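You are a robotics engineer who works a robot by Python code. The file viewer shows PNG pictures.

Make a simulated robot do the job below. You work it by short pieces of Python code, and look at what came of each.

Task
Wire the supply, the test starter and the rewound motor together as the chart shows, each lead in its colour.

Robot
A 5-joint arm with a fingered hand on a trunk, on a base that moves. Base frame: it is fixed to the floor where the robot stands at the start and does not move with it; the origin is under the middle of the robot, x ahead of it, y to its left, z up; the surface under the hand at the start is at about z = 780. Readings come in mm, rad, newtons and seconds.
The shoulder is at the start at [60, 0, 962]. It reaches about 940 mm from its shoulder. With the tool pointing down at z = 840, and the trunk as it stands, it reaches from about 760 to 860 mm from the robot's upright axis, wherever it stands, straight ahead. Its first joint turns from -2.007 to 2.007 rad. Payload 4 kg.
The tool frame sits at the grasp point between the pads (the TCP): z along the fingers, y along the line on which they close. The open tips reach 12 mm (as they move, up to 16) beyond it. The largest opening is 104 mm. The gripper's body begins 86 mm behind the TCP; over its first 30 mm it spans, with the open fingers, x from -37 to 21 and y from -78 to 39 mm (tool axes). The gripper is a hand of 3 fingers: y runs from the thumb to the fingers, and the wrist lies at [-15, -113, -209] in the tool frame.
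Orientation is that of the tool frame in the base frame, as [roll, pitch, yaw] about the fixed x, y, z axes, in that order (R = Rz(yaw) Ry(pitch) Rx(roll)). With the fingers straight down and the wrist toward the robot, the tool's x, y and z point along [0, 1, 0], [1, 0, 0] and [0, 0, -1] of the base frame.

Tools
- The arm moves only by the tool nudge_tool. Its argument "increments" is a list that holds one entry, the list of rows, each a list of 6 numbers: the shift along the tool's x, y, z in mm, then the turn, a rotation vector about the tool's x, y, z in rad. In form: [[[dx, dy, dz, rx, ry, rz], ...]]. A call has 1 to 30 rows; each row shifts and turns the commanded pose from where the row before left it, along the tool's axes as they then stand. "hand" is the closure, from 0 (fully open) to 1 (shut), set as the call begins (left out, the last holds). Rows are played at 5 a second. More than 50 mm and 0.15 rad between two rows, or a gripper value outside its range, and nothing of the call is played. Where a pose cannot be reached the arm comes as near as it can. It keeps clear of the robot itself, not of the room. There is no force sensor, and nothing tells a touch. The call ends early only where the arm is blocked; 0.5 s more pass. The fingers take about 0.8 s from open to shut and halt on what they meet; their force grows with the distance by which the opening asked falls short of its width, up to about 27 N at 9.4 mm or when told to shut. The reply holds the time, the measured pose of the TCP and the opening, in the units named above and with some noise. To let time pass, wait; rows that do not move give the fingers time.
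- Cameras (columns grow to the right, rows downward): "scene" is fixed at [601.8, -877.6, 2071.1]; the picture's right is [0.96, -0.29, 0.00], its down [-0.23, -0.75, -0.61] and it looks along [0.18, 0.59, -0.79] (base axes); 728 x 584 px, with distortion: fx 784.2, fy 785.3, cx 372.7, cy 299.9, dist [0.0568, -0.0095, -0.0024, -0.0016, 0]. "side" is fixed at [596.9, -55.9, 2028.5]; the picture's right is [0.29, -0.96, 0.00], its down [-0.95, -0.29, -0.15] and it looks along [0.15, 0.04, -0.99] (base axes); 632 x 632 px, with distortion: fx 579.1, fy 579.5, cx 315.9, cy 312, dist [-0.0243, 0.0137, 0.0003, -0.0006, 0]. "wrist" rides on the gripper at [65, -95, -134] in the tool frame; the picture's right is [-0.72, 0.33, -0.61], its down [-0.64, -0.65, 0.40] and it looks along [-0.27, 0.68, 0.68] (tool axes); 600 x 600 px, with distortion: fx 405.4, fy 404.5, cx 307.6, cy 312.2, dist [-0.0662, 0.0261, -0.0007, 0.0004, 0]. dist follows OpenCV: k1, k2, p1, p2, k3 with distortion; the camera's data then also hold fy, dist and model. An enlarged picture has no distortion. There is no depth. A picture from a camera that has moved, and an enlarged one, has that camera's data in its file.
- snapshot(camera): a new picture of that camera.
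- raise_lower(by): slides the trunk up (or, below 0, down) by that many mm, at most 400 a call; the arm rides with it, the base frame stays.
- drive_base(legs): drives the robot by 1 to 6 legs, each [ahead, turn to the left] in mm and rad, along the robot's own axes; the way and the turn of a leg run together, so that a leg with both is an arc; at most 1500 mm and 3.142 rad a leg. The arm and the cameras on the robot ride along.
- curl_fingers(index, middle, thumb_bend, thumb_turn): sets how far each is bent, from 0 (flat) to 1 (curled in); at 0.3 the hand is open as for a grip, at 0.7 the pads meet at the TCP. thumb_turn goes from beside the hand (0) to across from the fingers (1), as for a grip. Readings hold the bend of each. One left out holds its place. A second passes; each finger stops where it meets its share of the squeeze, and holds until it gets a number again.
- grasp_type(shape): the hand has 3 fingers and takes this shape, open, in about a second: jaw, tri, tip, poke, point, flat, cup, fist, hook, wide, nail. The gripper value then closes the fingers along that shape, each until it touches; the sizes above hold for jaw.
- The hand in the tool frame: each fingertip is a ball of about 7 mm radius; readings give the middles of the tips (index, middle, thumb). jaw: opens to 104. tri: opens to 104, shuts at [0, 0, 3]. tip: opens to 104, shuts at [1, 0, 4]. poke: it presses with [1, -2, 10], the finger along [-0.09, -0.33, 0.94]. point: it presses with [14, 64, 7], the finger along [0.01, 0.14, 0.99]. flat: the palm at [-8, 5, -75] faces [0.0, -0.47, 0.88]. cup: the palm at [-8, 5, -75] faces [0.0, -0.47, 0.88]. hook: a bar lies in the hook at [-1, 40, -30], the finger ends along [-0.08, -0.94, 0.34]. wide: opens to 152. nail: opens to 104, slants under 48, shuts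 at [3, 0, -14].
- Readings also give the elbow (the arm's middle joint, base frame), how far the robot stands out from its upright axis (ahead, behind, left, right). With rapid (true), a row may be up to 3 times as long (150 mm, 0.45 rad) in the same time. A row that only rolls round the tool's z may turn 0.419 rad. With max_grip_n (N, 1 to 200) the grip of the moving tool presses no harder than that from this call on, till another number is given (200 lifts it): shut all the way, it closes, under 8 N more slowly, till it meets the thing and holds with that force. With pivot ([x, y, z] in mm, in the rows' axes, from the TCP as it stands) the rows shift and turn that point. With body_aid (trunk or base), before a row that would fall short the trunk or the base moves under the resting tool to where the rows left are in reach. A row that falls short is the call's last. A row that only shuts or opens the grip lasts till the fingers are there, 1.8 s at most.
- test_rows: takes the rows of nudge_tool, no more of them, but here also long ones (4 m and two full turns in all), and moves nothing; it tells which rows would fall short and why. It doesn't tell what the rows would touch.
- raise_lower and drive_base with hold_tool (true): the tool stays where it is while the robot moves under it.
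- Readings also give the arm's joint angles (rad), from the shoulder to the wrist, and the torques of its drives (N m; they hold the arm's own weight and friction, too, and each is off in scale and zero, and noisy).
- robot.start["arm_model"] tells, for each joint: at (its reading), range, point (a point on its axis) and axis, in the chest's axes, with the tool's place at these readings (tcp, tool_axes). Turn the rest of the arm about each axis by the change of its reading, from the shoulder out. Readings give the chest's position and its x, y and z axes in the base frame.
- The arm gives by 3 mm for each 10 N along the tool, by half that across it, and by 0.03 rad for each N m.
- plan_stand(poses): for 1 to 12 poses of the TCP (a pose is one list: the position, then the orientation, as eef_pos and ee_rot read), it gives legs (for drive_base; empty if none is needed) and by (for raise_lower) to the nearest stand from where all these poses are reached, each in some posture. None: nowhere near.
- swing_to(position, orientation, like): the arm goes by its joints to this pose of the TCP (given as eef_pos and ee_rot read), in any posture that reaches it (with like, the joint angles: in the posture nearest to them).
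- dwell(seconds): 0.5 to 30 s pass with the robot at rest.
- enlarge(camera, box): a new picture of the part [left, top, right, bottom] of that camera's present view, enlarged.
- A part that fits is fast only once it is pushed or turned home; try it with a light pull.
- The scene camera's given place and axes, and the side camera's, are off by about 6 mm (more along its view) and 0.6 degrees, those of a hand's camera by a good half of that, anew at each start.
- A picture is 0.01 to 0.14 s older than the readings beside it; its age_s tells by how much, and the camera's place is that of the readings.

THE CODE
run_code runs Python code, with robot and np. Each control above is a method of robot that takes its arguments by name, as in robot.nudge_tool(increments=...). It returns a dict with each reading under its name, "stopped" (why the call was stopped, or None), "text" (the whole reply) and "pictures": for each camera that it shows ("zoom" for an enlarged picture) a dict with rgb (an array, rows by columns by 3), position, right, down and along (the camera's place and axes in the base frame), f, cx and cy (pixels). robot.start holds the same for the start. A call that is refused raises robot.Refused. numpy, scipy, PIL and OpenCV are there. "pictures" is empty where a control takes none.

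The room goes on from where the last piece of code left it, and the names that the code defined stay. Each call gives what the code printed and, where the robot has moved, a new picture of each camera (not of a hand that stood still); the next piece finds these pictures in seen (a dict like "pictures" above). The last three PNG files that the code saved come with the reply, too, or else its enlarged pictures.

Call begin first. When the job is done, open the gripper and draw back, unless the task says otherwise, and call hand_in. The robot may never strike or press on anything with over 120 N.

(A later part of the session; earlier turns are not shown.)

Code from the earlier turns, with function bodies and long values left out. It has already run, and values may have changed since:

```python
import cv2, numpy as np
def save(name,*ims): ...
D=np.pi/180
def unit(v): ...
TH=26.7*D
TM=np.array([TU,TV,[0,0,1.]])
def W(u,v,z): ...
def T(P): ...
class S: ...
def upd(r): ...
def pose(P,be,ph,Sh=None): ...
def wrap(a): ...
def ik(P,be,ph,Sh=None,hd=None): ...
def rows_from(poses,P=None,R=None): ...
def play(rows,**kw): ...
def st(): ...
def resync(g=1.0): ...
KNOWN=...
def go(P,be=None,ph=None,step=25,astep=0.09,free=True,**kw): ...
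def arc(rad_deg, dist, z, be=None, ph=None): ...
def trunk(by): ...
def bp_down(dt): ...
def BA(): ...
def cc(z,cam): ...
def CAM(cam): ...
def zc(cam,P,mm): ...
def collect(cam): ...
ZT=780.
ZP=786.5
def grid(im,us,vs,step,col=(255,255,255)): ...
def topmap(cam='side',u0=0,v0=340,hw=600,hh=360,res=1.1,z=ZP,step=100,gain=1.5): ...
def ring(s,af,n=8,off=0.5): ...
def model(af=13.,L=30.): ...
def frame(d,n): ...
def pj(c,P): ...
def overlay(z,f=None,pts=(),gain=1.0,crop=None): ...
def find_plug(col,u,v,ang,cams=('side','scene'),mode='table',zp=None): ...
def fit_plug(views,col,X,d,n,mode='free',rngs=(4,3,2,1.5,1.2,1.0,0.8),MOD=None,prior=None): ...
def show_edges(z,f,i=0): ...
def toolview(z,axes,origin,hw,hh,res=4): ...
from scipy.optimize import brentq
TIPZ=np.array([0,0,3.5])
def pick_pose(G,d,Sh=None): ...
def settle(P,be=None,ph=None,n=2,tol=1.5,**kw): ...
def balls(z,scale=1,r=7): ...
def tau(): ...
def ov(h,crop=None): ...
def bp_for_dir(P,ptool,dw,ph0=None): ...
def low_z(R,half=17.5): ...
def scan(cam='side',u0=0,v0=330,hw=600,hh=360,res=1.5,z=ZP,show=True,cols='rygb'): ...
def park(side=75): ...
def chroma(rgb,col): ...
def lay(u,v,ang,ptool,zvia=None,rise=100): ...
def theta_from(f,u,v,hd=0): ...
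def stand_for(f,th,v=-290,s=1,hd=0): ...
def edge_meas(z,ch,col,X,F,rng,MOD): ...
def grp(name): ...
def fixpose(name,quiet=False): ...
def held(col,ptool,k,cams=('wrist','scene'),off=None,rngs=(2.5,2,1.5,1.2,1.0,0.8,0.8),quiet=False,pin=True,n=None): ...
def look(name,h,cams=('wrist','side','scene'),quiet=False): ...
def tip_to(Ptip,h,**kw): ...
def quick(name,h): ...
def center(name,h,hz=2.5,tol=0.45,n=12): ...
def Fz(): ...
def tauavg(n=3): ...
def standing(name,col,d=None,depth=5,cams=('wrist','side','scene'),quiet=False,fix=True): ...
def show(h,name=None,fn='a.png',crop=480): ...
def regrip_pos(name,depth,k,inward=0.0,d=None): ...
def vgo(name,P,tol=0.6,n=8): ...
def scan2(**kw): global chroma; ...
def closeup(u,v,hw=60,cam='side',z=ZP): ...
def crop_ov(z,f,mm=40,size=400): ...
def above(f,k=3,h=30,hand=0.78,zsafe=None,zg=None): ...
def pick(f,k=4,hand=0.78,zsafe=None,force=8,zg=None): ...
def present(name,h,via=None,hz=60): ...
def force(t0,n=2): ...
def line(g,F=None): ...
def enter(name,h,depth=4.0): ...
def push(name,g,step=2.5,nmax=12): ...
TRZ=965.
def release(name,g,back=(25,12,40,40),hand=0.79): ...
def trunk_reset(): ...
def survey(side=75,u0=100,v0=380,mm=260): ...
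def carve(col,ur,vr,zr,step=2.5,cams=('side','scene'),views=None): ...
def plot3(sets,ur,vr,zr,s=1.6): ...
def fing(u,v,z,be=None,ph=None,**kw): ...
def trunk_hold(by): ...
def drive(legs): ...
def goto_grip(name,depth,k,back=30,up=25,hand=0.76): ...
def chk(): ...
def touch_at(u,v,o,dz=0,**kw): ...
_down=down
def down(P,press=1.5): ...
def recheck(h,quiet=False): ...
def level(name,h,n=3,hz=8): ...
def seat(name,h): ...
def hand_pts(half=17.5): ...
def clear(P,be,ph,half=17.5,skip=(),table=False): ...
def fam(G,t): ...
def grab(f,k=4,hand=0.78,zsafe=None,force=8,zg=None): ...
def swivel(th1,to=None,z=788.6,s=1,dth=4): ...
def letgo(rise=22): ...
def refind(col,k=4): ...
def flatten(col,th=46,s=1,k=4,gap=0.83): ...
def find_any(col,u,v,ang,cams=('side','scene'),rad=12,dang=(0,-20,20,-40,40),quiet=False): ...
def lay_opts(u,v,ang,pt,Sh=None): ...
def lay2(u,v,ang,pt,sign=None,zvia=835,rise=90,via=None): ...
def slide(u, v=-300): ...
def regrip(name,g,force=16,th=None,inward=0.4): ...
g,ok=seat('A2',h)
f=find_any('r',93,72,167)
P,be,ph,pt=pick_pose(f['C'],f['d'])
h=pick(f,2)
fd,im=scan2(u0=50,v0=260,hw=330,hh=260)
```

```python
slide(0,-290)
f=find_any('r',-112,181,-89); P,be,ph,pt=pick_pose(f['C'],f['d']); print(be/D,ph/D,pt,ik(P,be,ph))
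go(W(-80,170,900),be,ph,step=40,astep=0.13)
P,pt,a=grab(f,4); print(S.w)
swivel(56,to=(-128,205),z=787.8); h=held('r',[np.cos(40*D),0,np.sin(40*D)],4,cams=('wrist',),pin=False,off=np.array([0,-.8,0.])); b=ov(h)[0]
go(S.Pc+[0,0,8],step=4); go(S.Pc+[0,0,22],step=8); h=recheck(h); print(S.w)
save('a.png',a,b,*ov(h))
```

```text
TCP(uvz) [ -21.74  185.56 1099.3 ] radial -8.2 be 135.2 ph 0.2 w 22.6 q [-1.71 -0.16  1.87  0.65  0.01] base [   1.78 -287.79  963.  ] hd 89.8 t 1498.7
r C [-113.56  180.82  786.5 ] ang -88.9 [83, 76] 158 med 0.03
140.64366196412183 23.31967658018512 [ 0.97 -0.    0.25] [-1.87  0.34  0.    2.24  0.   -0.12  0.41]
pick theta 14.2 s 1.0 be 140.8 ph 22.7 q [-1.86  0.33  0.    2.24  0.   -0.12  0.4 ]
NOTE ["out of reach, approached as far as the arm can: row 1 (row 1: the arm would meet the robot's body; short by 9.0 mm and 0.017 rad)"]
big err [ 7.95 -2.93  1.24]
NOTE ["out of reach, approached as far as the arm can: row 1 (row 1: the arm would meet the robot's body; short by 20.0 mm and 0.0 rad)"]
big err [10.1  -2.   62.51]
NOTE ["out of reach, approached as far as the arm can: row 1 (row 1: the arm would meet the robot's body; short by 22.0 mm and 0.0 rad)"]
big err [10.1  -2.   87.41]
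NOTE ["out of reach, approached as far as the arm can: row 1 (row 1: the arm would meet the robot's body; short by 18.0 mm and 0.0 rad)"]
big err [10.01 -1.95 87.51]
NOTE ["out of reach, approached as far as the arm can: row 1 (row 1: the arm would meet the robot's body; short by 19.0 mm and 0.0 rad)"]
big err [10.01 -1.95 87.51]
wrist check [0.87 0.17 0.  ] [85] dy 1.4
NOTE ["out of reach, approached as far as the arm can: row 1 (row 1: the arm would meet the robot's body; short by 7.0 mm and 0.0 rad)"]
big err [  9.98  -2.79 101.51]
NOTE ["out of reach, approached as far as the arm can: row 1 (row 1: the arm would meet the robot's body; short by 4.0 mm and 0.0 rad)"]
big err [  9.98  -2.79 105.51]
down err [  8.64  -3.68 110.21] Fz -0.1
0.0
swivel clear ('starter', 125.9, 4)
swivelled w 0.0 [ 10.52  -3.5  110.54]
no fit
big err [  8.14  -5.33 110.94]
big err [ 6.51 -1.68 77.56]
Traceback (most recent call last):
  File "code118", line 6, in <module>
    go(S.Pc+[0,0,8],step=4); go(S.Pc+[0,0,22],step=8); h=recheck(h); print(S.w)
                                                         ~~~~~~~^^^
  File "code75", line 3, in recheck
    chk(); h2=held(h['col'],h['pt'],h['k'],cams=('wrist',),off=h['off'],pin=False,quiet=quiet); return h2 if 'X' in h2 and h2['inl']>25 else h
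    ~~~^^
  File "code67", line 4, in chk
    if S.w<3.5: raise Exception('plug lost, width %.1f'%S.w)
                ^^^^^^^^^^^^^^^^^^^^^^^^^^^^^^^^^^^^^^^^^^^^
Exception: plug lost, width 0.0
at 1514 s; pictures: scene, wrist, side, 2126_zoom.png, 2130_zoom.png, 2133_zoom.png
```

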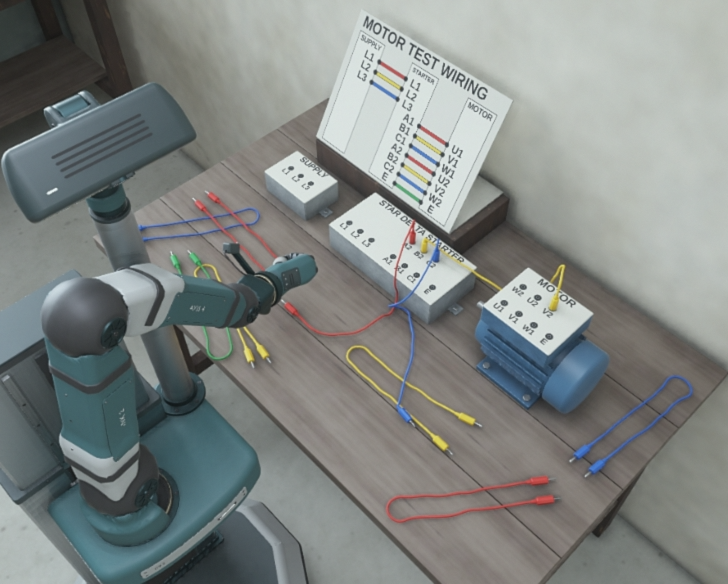

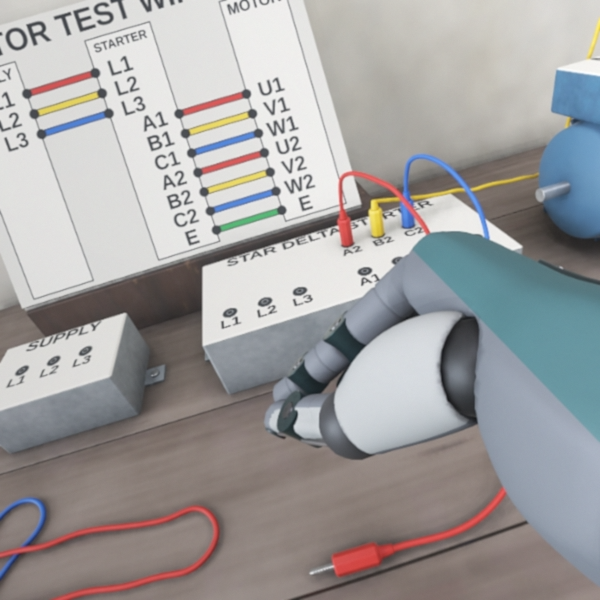

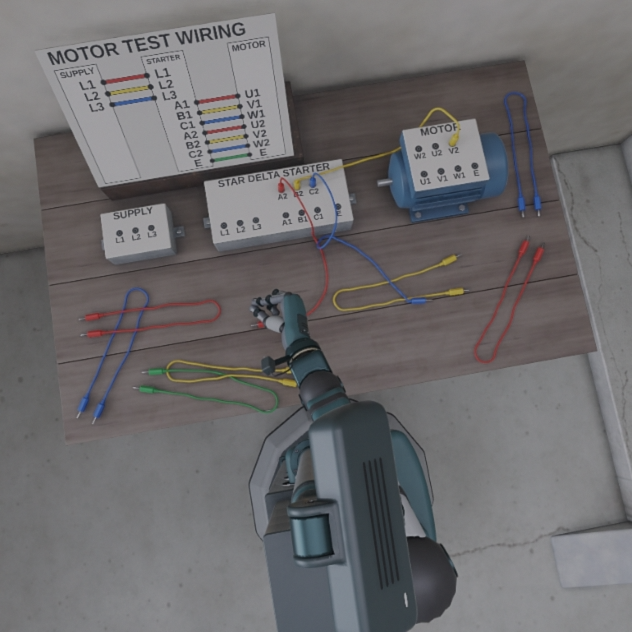

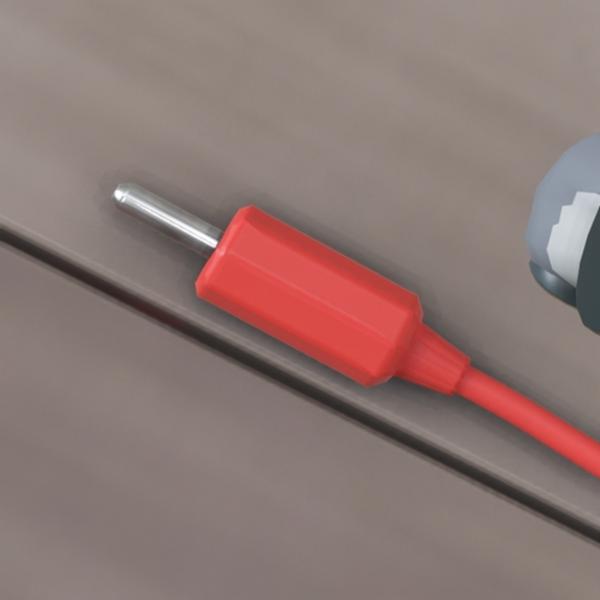

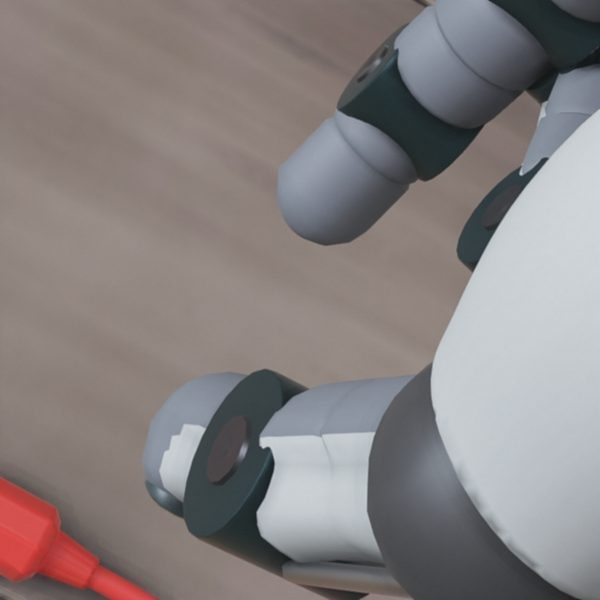

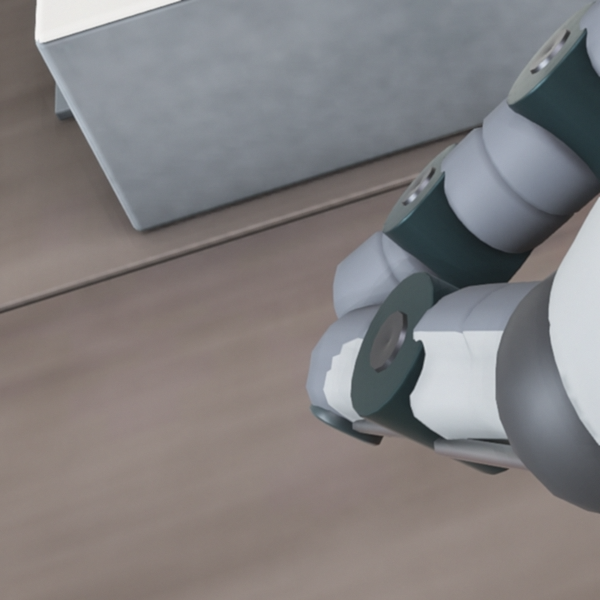

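```python
def follow(ps,free=True,**kw):
    rows=rows_from([(p,pose(p,b,f)) for p,b,f in ps],S.Pc,pose(S.Pc,S.be,S.ph))
    for i in range(0,len(rows),30):
        r=upd(robot.nudge_tool(increments=[rows[i:i+30]],**kw))
        extra=[l for l in r['text'].split('\n') if not any(l.startswith(k) for k in KNOWN)]
        if extra: print('NOTE',extra)
        if r.get('stopped') or 'out of reach' in r['text']:
            resync(1.0); raise Exception('move fell short')
    S.Pc,S.be,S.ph=ps[-1]; S.Pc=S.Pc.copy(); S.err=(S.P-S.Pc)@TM.T
    if np.linalg.norm(S.err)>20: resync(1.0); raise Exception('large error %s'%S.err)
    if free:
        if np.linalg.norm(S.err)>4: print('big err',S.err)
        resync(0.3)
    return r
def face(hd):
    e=wrap(TH-hd*D-S.hd)
    if abs(e)>0.02: drive([[0,e]])
    st()
upd(robot.dwell(seconds=0.5)); resync(1.0); play([[0]*6]*2,hand=0.78); st()
go(W(0,190,1000)); arc(25,480,1130,135*D,0)
slide(270,-300); arc(45,480,1130,135*D,0); face(45); arc(0,480,1130,135*D,0); face(0)
print(theta_from(f,*T(S.C)[:2],(TH-S.hd)/D))
```

```text
TCP(uvz) [-116.61  200.13  930.5 ] radial -15.9 be 117.9 ph 66.6 w 23.4 q [-1.84  0.08  2.41 -0.42  1.16] base [   1.47 -287.74  963.  ] hd 89.8 t 1518.0
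TCP(uvz) [ 549.42  122.05 1131.5 ] radial 29.4 be 135.2 ph 0.4 w 23.4 q [-1.1  -0.16  1.78  0.74  0.01] base [ 266.82 -300.75  962.3 ] hd 92.5 t 1525.8
TCP(uvz) [ 294.34  221.35 1130.6 ] radial 0.3 be 134.8 ph -0.4 w 23.4 q [-0.8  -0.16  1.79  0.73 -0.01] base [ 264.49 -300.7   963.6 ] hd 45.7 t 1529.8
TCP(uvz) [ -78.89   94.41 1131.9 ] radial -43.9 be 135.1 ph 0.0 w 23.4 q [-0.77 -0.17  1.78  0.74  0.  ] base [ 264.49 -300.7   963.6 ] hd 0.1 t 1532.9
(np.float64(37.96778340571898), np.float64(1.0), array([-0.66,  0.49,  0.  ,  2.18,  0.  , -0.42,  0.91]))
at 1533 s; pictures: scene, wrist, side
```

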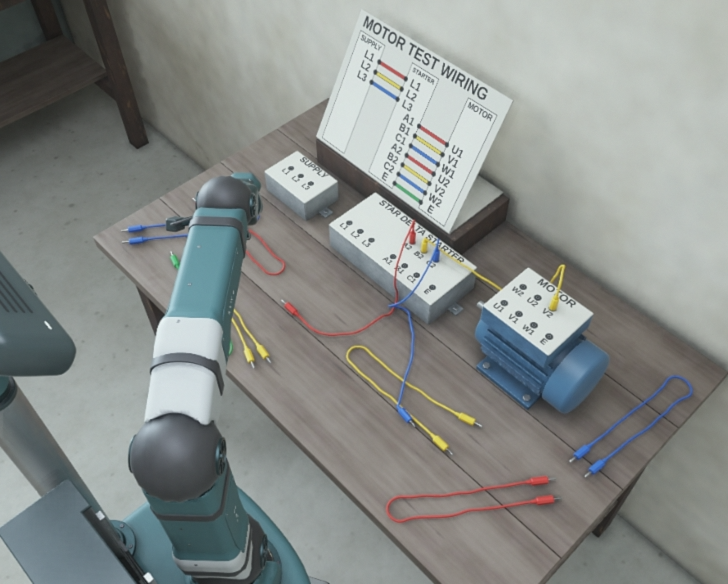

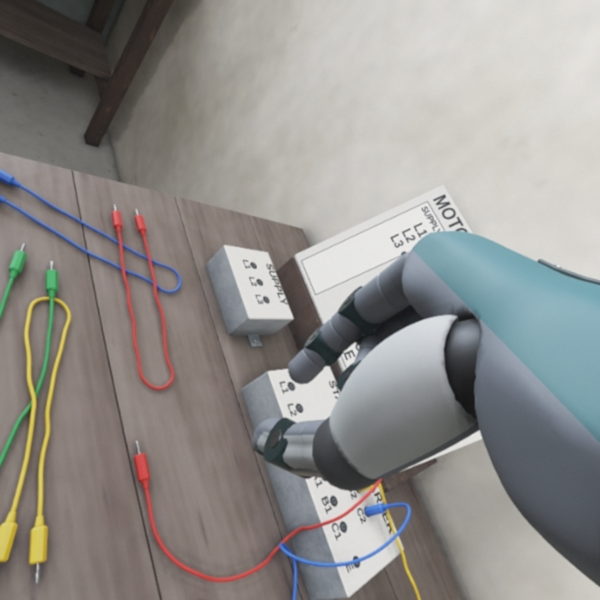

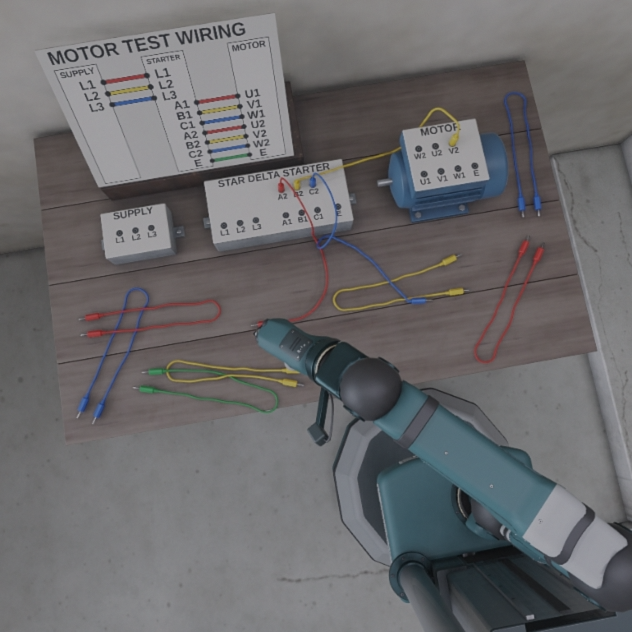

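```python
def pick2(f,k=4,th=56,to=None,zsafe=None):
    P,pt,a=grab(f,k,zsafe=zsafe); w0=S.w; th0=np.degrees(np.arctan2(pt[2],pt[0])); chk()
    swivel(th,to=to,z=787.8); chk(); te=max(th0,th-20)*D
    go(S.Pc+[0,0,8],step=4); go(S.Pc+[0,0,22],step=8); chk()
    h=held(f['col'],[np.cos(te),0,np.sin(te)],k,cams=('wrist',),pin=False,off=np.array([-.5,-.8,.5]),rngs=(4,3,2,1.5,1.2,1.0,0.8,0.8)); h['pre']=a; print('w',w0,S.w); return h
go(W(-100,170,900),128*D,50*D,step=40,astep=0.13)
h=pick2(f,4); save('a.png',h['pre'],*ov(h))
```

```text
pick theta 37.5 s 1.0 be 129.4 ph 51.9 q [-0.66  0.48  0.    2.19  0.   -0.41  0.91]
wrist check [ 0.74 -0.49  0.  ] [40] dy -0.5
down err [-1.04  0.06  1.42] Fz 5.3
swivel clear ('starter', 131.8, 4)
swivelled w 6.4 [-0.44 -0.81  1.94]
held: theta 40.9 pt [0.76 0.   0.65] k 3.0 off [-1.87 -0.83  2.17] tt [23.8  -0.72 27.92] [43] 39 dil [0.01]
w 7.4 6.7
at 1546 s; pictures: scene, wrist, side, a.png
```

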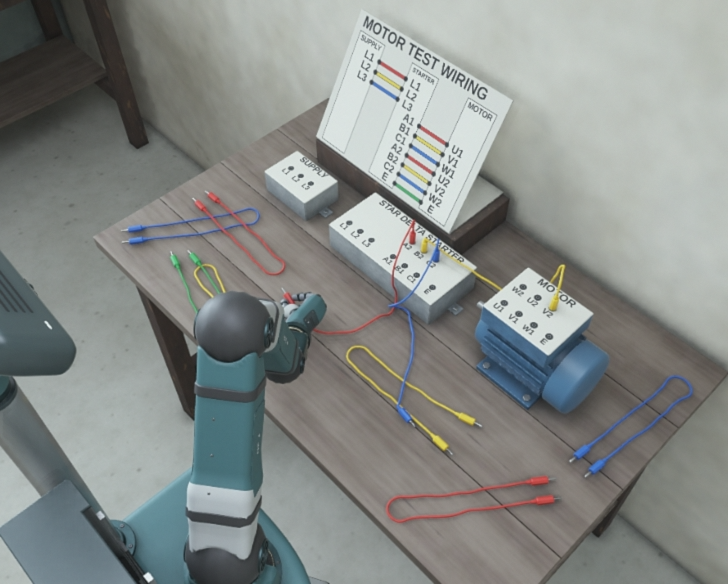

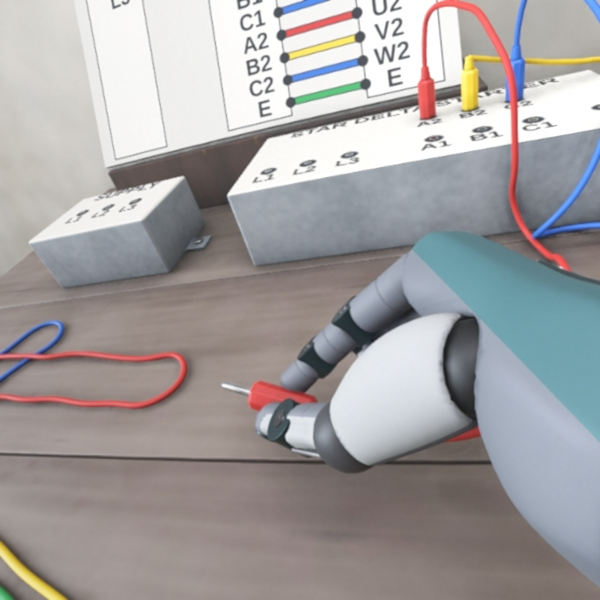

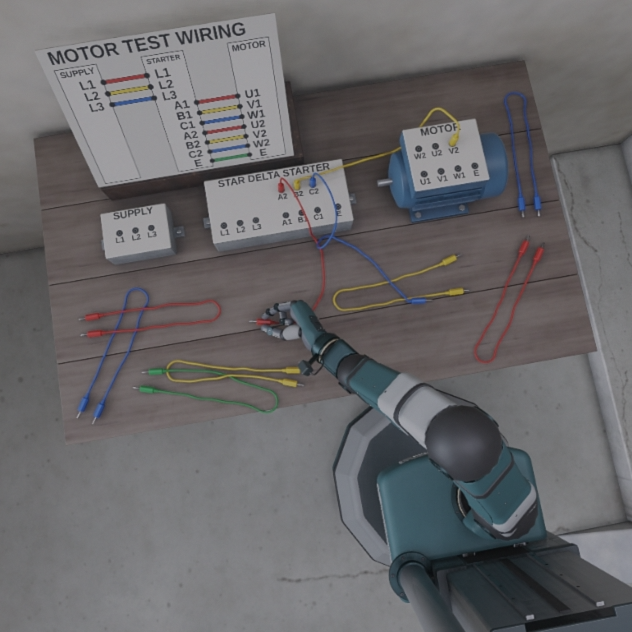

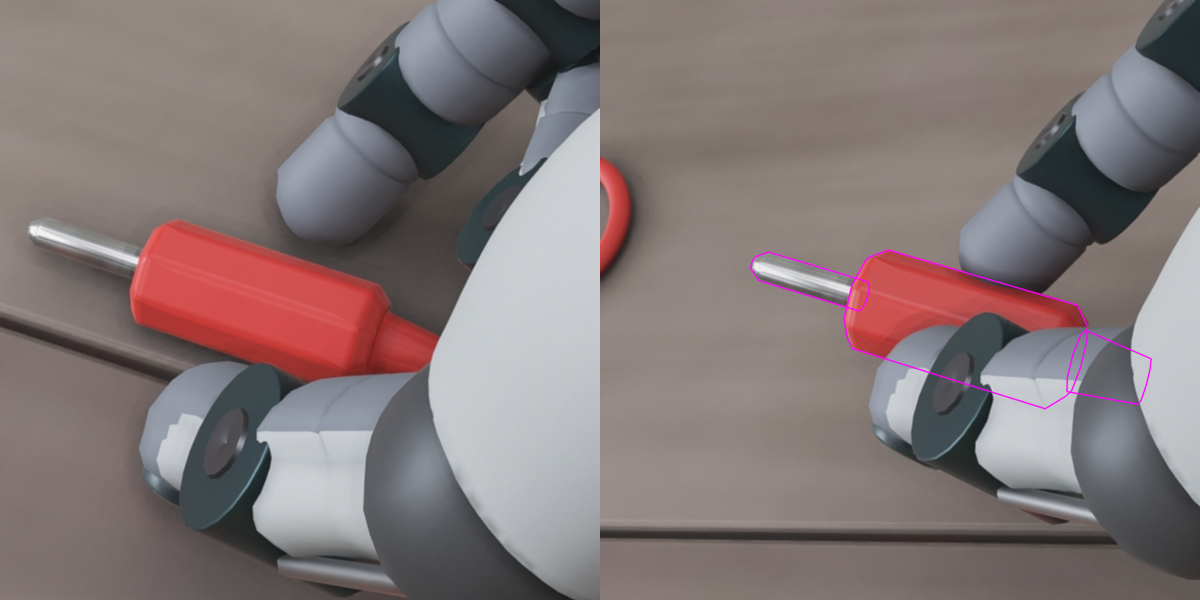

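```python
go(W(-140,215,880),step=15); trunk(200); chk(); a=zc('scene',W(0,380,930),220)
go(W(-90,300,1230),step=20); chk(); b=zc('scene',W(0,380,1000),220); h=recheck(h)
save('b.png',a,b); save('c.png',zc('side',W(-20,380,950),200))
```

```text
Traceback (most recent call last):
  File "code121", line 1, in <module>
    go(W(-140,215,880),step=15); trunk(200); chk(); a=zc('scene',W(0,380,930),220)
                                             ~~~^^
  File "code67", line 4, in chk
    if S.w<3.5: raise Exception('plug lost, width %.1f'%S.w)
                ^^^^^^^^^^^^^^^^^^^^^^^^^^^^^^^^^^^^^^^^^^^^
Exception: plug lost, width 0.0
at 1550 s; pictures: scene, wrist, side
```

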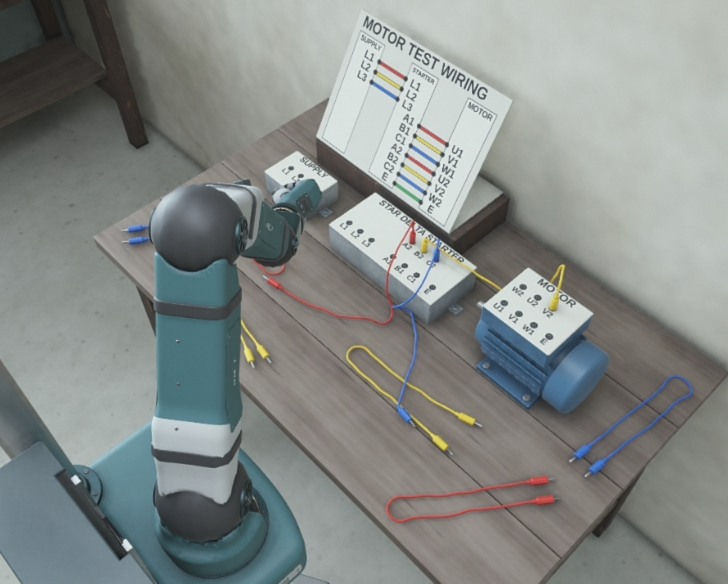

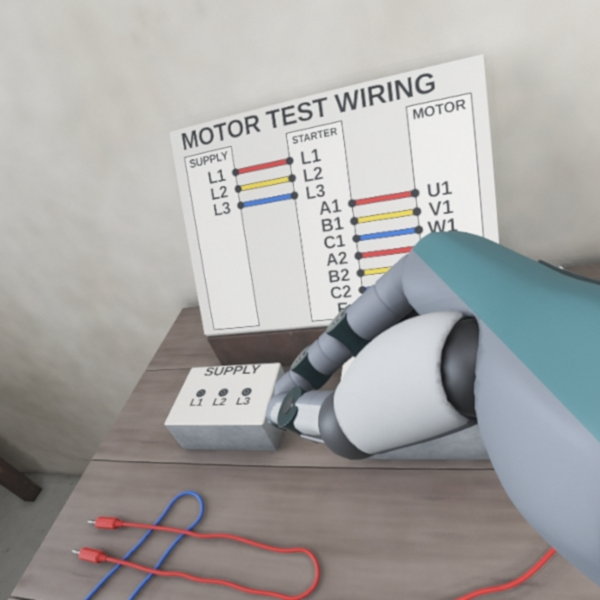

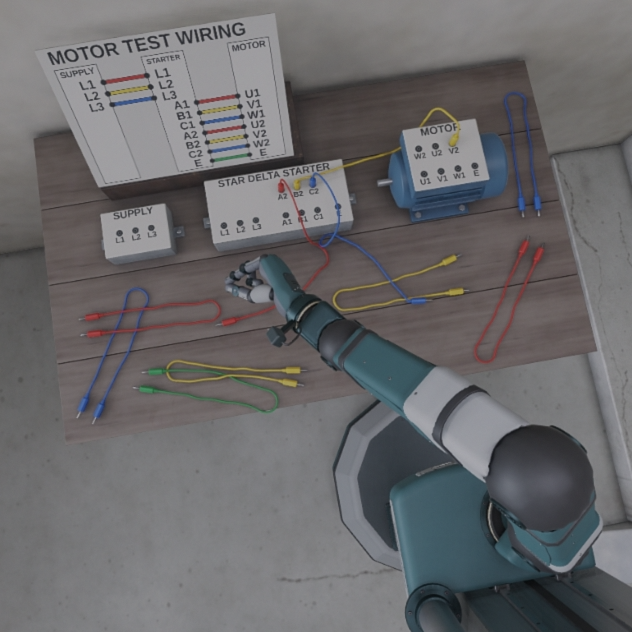

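```python
upd(robot.grasp_type(shape='nail')); ims=[]
for hv in (0.5,0.62,0.72,0.8,0.88):
    play([[0]*6]*4,hand=hv,max_grip_n=8); print(hv,S.w,S.r['fingertips']); ims.append(cv2.resize(zc('wrist',S.P,45)['rgb'],(360,360)))
    if hv==0.8: sv=[zc('side',S.P,60),zc('scene',S.P,60)]
save('a.png',*ims); save('b.png',*sv)
```

```text
0.5 51.3 [[0.3, 33.5, -11.3], [-9.1, -4.2, -47.0], [-0.2, -34.5, -11.9]]
0.62 40.0 [[0.5, 26.9, -12.6], [-9.1, -4.2, -47.0], [1.2, -27.3, -14.8]]
0.72 28.6 [[2.1, 20.4, -13.4], [-9.1, -4.2, -47.0], [1.7, -21.9, -15.5]]
0.8 20.3 [[2.4, 17.9, -14.5], [-9.1, -4.2, -47.0], [1.5, -17.6, -15.8]]
0.88 13.0 [[2.0, 13.6, -14.0], [-9.1, -4.2, -47.0], [2.9, -14.4, -14.4]]
at 1559 s; pictures: scene, wrist, side, a.png, b.png
```

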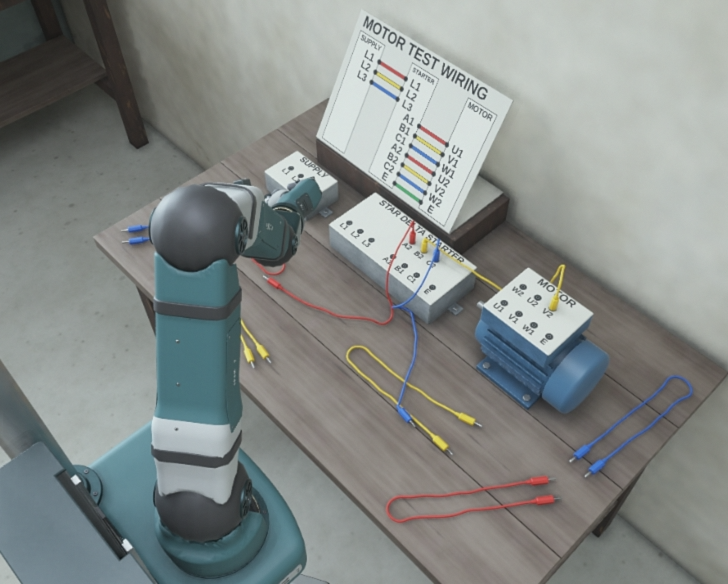

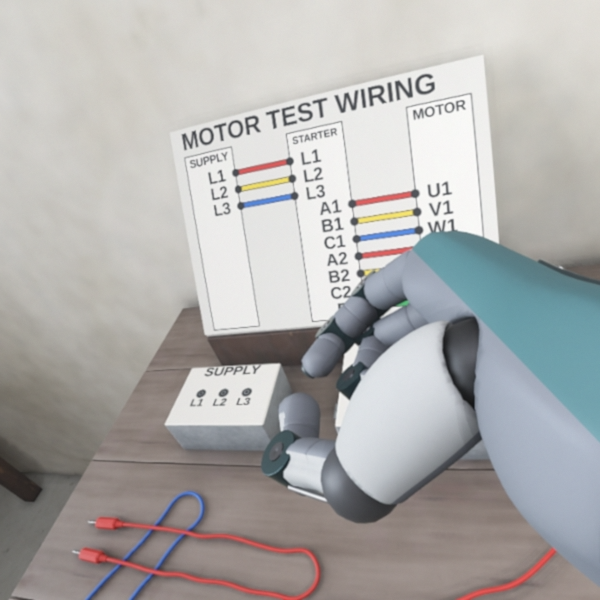

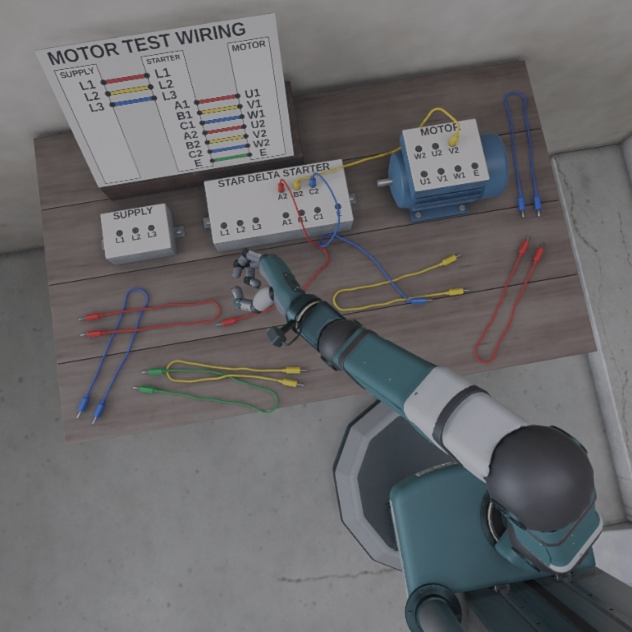

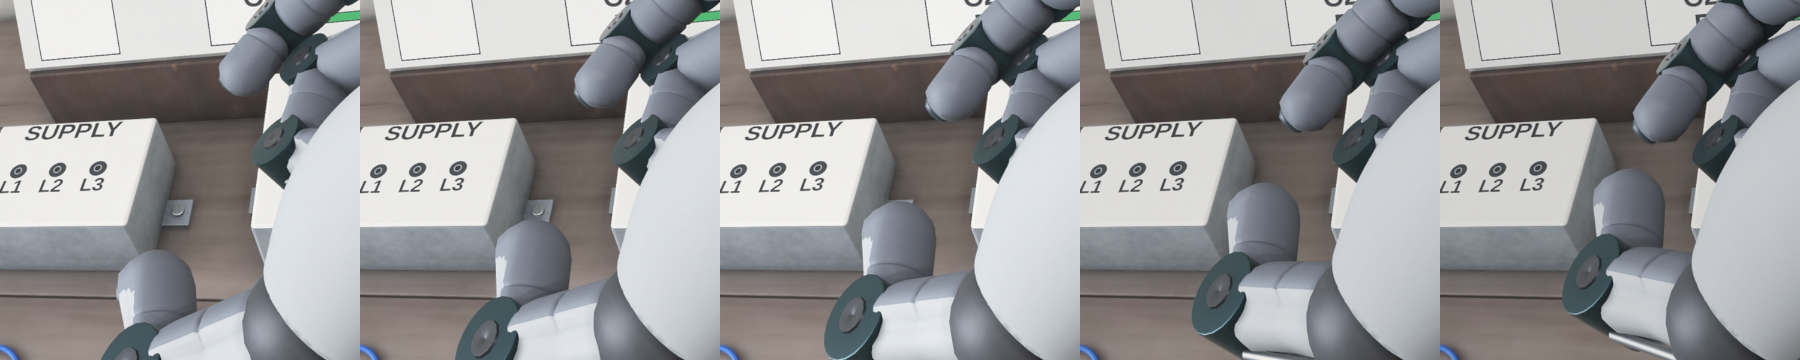

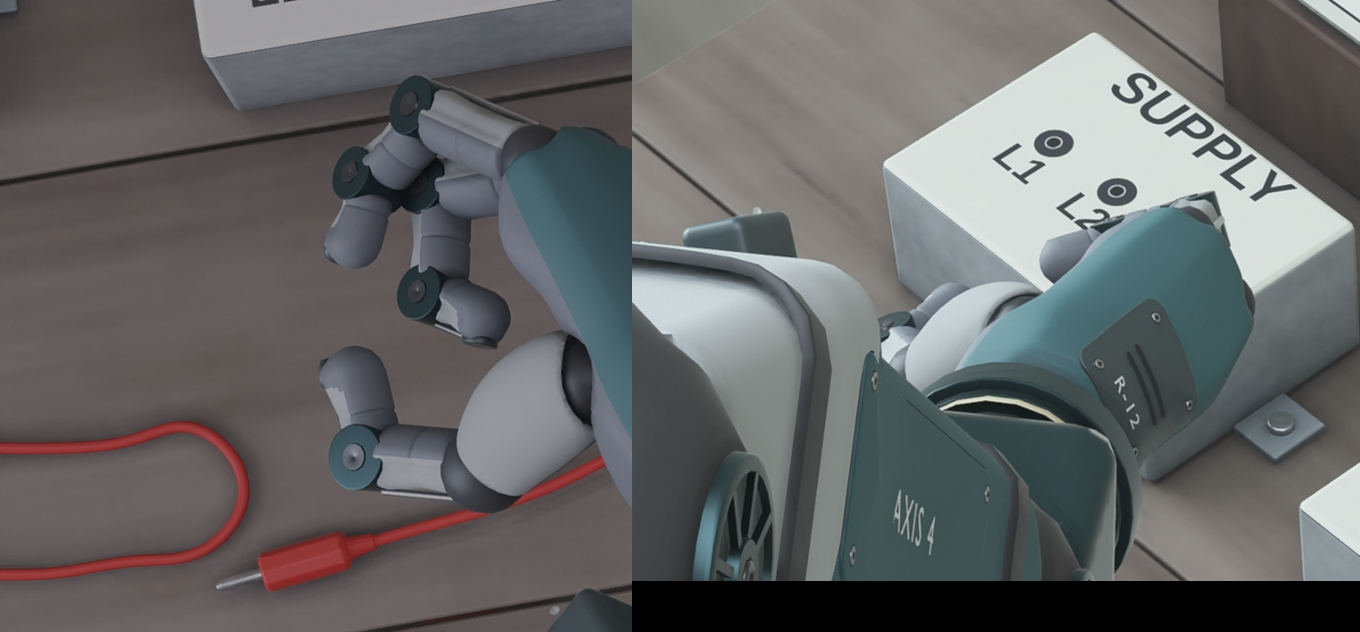

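```python
upd(robot.grasp_type(shape='tip')); play([[0]*6]*3,hand=0.78,max_grip_n=8); trunk(TRZ-S.C[2]); resync(1.0)
go(W(-60,150,950))
f=find_any('r',-195,195,-100,rad=20); save('b.png',closeup(-170,210,80))
def gq(h):
    e=unit(np.array([0,0,1.])-h['pt']*h['pt'][2]); return float(h['off']@e)
def peek(col,te,k=4):
    h=held(col,[np.cos(te*D),0,np.sin(te*D)],k,cams=('wrist',),pin=False,off=np.array([-.5,-.8,.5]),rngs=(5,4,3,2,1.5,1.2,1.0,0.8,0.8),quiet=True)
    if 'X' in h: print('  peek theta %.1f k %.1f out %.1f w %.1f'%(np.degrees(np.arctan2(h['pt'][2],h['pt'][0])),h['k'],gq(h),S.w),h['inl'],S.r['fingertips'][0],S.r['fingertips'][2])
    return h
print(theta_from(f,*T(S.C)[:2],(TH-S.hd)/D))
```

```text
r C [-189.17  198.14  786.5 ] ang -96.9 [83, 26] 103 med 0.06
(np.float64(32.95433007336709), np.float64(1.0), array([-0.75,  0.6 ,  0.  ,  1.91,  0.  , -0.21,  0.82]))
at 1568 s; pictures: scene, wrist, side, b.png
```

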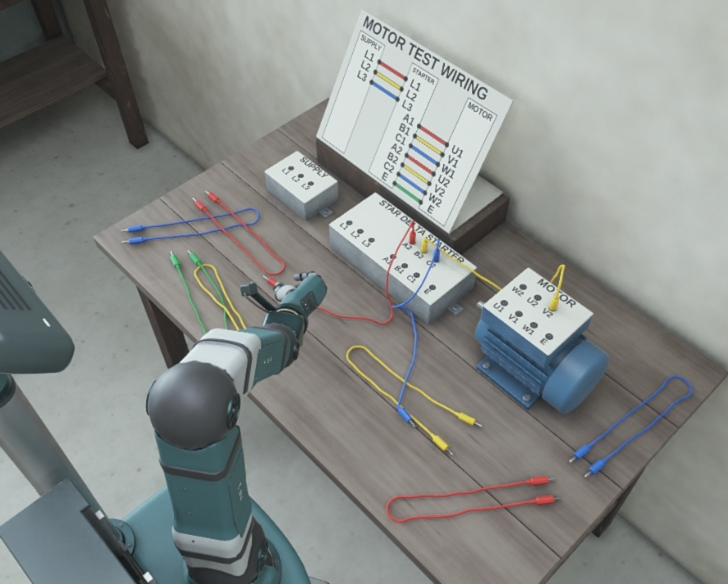

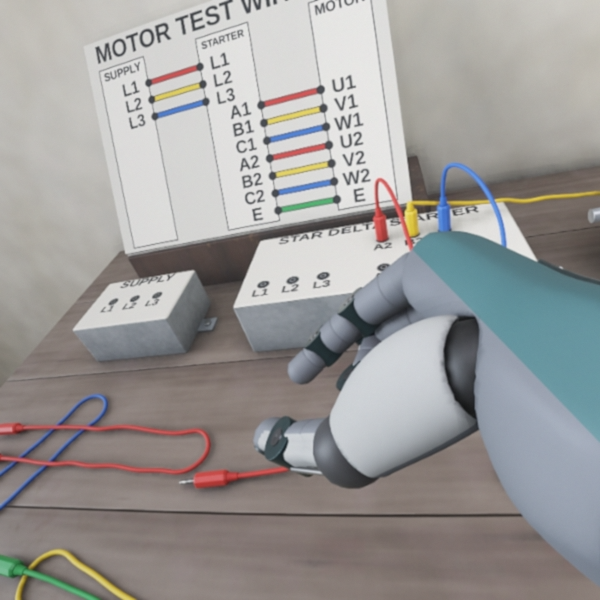

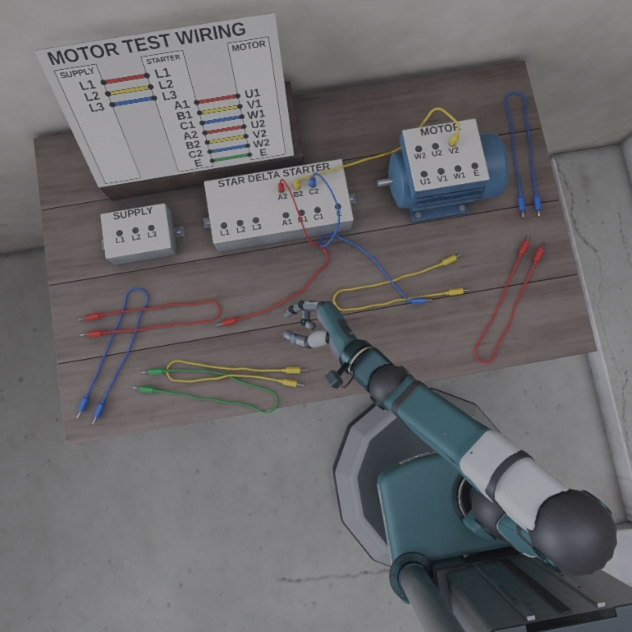

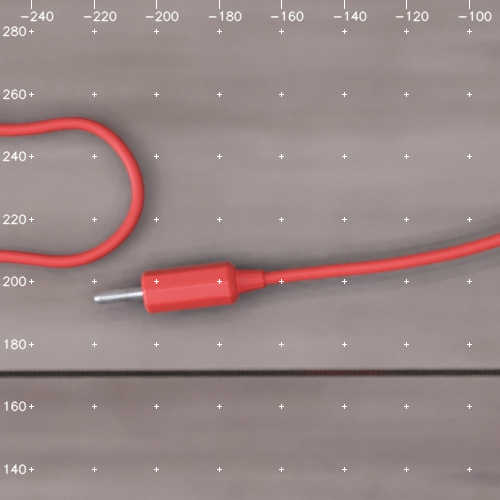

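```python
P,pt,a=grab(f,4); h=peek('r',33); ims=[ov(h)[0]]
swivel(0,to=(-165,190),z=787.8); h=peek('r',12); ims.append(ov(h)[0])
swivel(30,z=787.8); h=peek('r',20); 
swivel(56,z=787.8); h=peek('r',37); ims.append(ov(h)[0])
go(S.Pc+[0,0,8],step=4); go(S.Pc+[0,0,22],step=8); h=peek('r',33); ims.append(ov(h)[0])
save('a.png',*[cv2.resize(i,(450,450)) for i in ims])
```

```text
pick theta 32.6 s 1.0 be 132.3 ph 46.7 q [-0.74  0.6   0.    1.92  0.   -0.2   0.82]
wrist check [-0.72  0.14  0.  ] [43] dy 0.1
down err [-0.73  0.94  2.55] Fz 7.0
  peek theta 33.7 k 4.9 out 3.9 w 5.3 45 [1.3, 9.2, 4.9] [0.8, -13.3, 3.2]
swivel clear ('starter', 110.6, 9)
swivelled w 4.0 [-0.29  1.48  2.8 ]
  peek theta -10.5 k 4.1 out 4.2 w 4.0 38 [1.0, 9.3, 5.5] [1.9, -11.8, 2.8]
swivel clear ('starter', 117.6, 9)
swivelled w 5.9 [-1.12  2.13  1.27]
  peek theta 32.3 k 4.3 out 3.4 w 5.9 40 [0.8, 9.9, 5.6] [0.9, -12.1, 3.2]
swivel clear ('starter', 119.7, 9)
swivelled w 3.8 [1.34 0.78 1.74]
  peek theta 59.0 k 6.5 out 5.0 w 3.8 25 [1.6, 6.6, 3.5] [3.2, -7.8, 1.9]
  peek theta 50.5 k 4.8 out 5.0 w 3.7 22 [1.6, 6.6, 3.5] [1.4, -9.9, 2.4]
at 1584 s; pictures: scene, wrist, side, a.png
```

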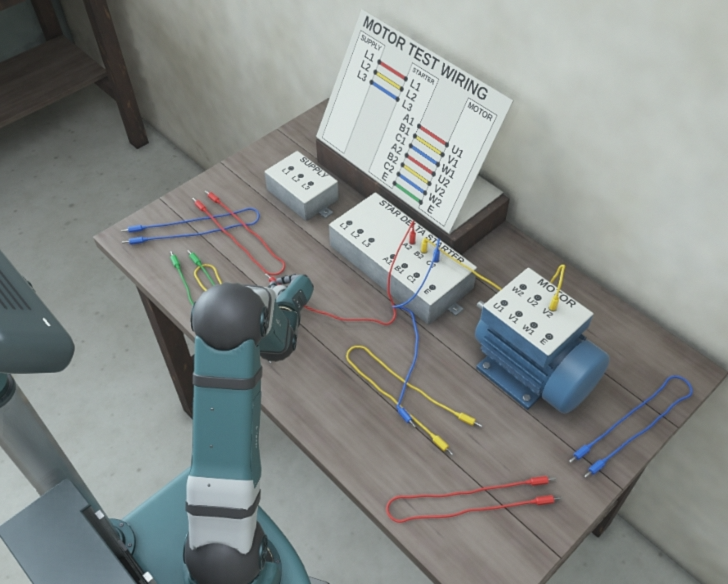

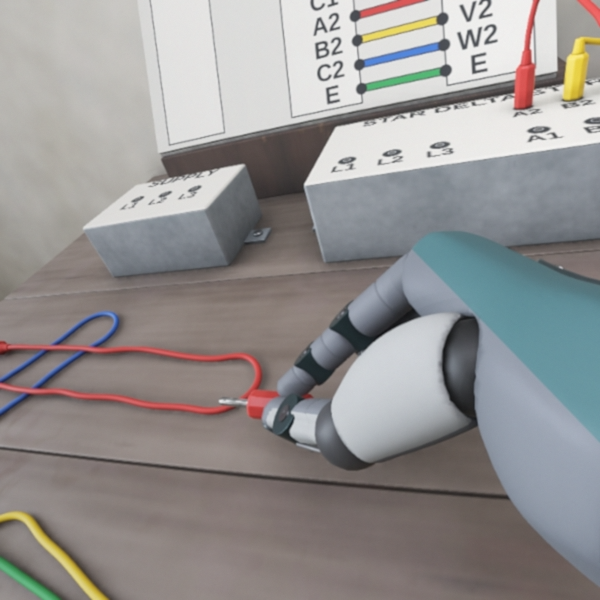

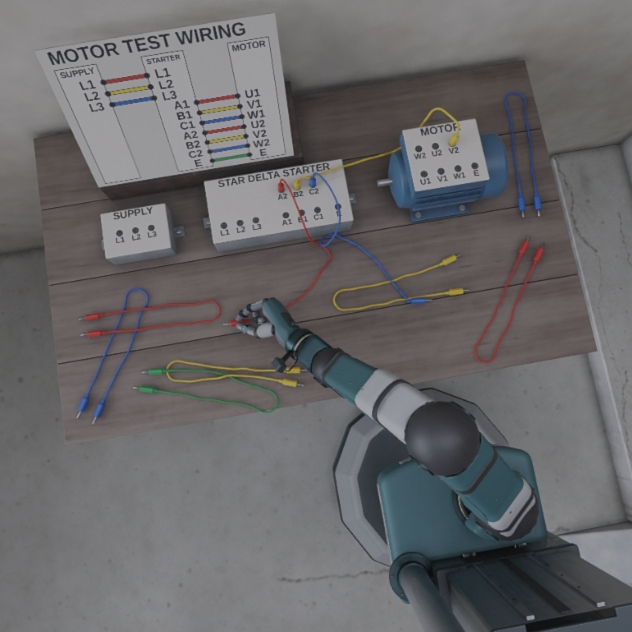

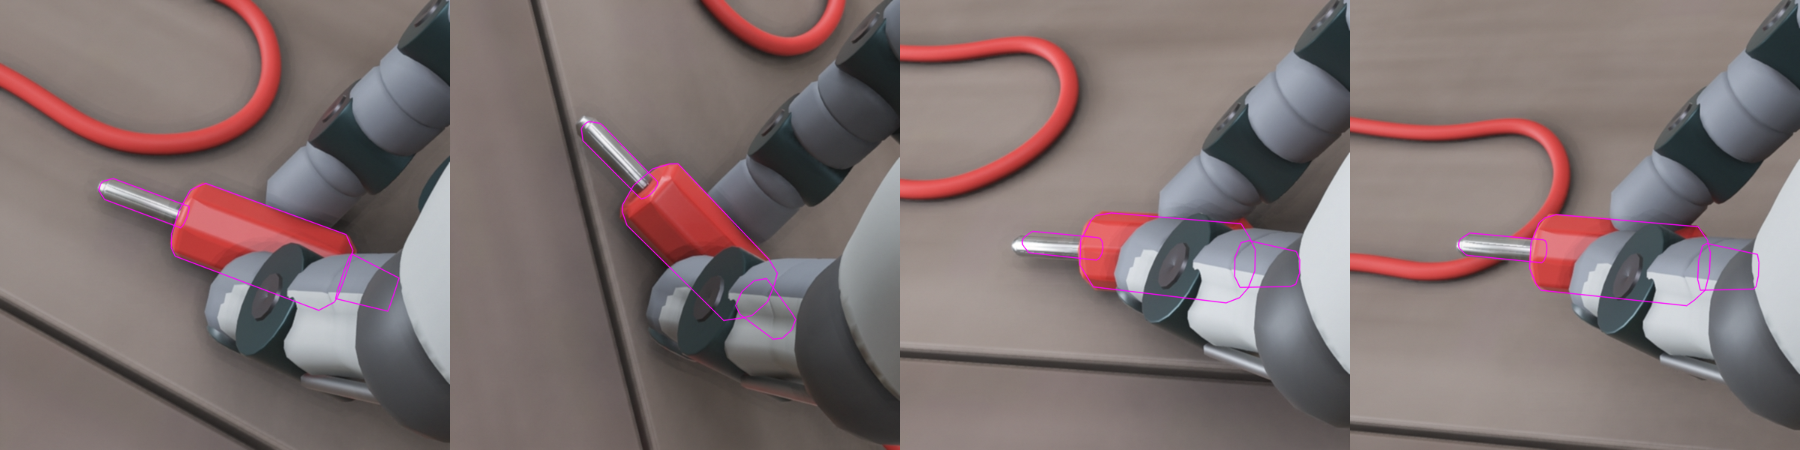

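```python
def pose_t(G,d,tau_,Sh=None,tip=None):
    tip=TIPZ if tip is None else tip
    def g(t):
        be,ph=bp_down([np.sin(t),tau_,np.cos(t)]); return pose(G,be,ph,Sh)[:,1]@d
    t=brentq(g,-70*D,70*D); be,ph=bp_down([np.sin(t),tau_,np.cos(t)]); P=G-pose(G,be,ph,Sh)@tip; P=G-pose(P,be,ph,Sh)@tip
    return P,be,ph,pose(P,be,ph,Sh).T@d
def trial(f,tau_,press=1.0,k=4,hand=0.78,force=8):
    G=f['C']-k*f['d']; G[2]=ZT+7.4; P,be,ph,pt=pose_t(G,f['d'],tau_); P=P-pose(P,be,ph)@[0,-0.7,0]; th=np.degrees(np.arctan2(pt[2],pt[0]))
    go(P+[0,0,22],be,ph,hand=hand); _down(P,press); w0=S.w; ft=S.r['fingertips']
    play([[0]*6]*4,hand=1.0,max_grip_n=force); print(' tilt %.2f th %.0f open %.1f'%(tau_,th,w0),ft[0],ft[2]); h=peek(f['col'],th); im=ov(h)[0]
    play([[0]*6]*3,hand=hand); go(P+[0,0,22],step=8); return im
go(S.Pc-[0,0,14],step=6); go(S.Pc-[0,0,6],step=4); letgo(24)
ims=[]; f=dict(C=W(-168,190,ZP),ang=-85)
for tau_ in (-0.08,-0.16,0.0,0.08):
    c=T(f['C']); f=find_any('r',c[0],c[1],f['ang'],cams=('side','wrist'))
    if f.get('inl',0)<50: break
    ims.append(trial(f,tau_))
save('a.png',*[cv2.resize(i,(450,450)) for i in ims])
```

```text
r C [-171.54  186.04  786.5 ] ang -98.0 [65, 4] 68 med 0.06
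down err [-0.02 -1.42  3.14] Fz 6.6
 tilt -0.08 th 33 open 21.7 [-0.1, 19.2, 3.7] [0.9, -17.3, 3.8]
  peek theta 34.1 k 4.6 out 3.4 w 6.8 39 [1.6, 9.0, 3.9] [3.2, -11.7, 2.7]
r C [-171.88  184.14  786.5 ] ang -97.9 [82, 9] 89 med 0.05
down err [ 1.03 -0.66  3.62] Fz 5.9
 tilt -0.16 th 37 open 25.7 [-0.4, 19.3, 3.1] [2.4, -18.0, 1.8]
  peek theta 36.9 k 3.9 out 2.6 w 8.7 40 [0.2, 10.2, 3.6] [3.5, -11.3, 3.0]
r C [-171.99  184.41  786.5 ] ang -98.3 [76, 39] 103 med 0.06
down err [ 0.35 -0.8   0.79] Fz 3.5
 tilt 0.00 th 31 open 25.8 [0.9, 17.4, 2.7] [0.7, -19.4, 2.3]
  peek theta 32.2 k 4.8 out 3.8 w 13.9 42 [1.1, 10.7, 2.5] [1.4, -13.2, 1.8]
r C [-171.61  183.77  786.5 ] ang -99.3 [65, 43] 103 med 0.04
down err [-0.13 -0.15  1.53] Fz 6.5
 tilt 0.08 th 26 open 21.8 [1.0, 17.3, 4.0] [0.0, -19.8, 2.8]
  peek theta 28.8 k 5.1 out 0.5 w 7.8 48 [1.2, 10.8, 4.0] [-0.5, -9.5, 2.3]
at 1622 s; pictures: scene, wrist, side, a.png
```

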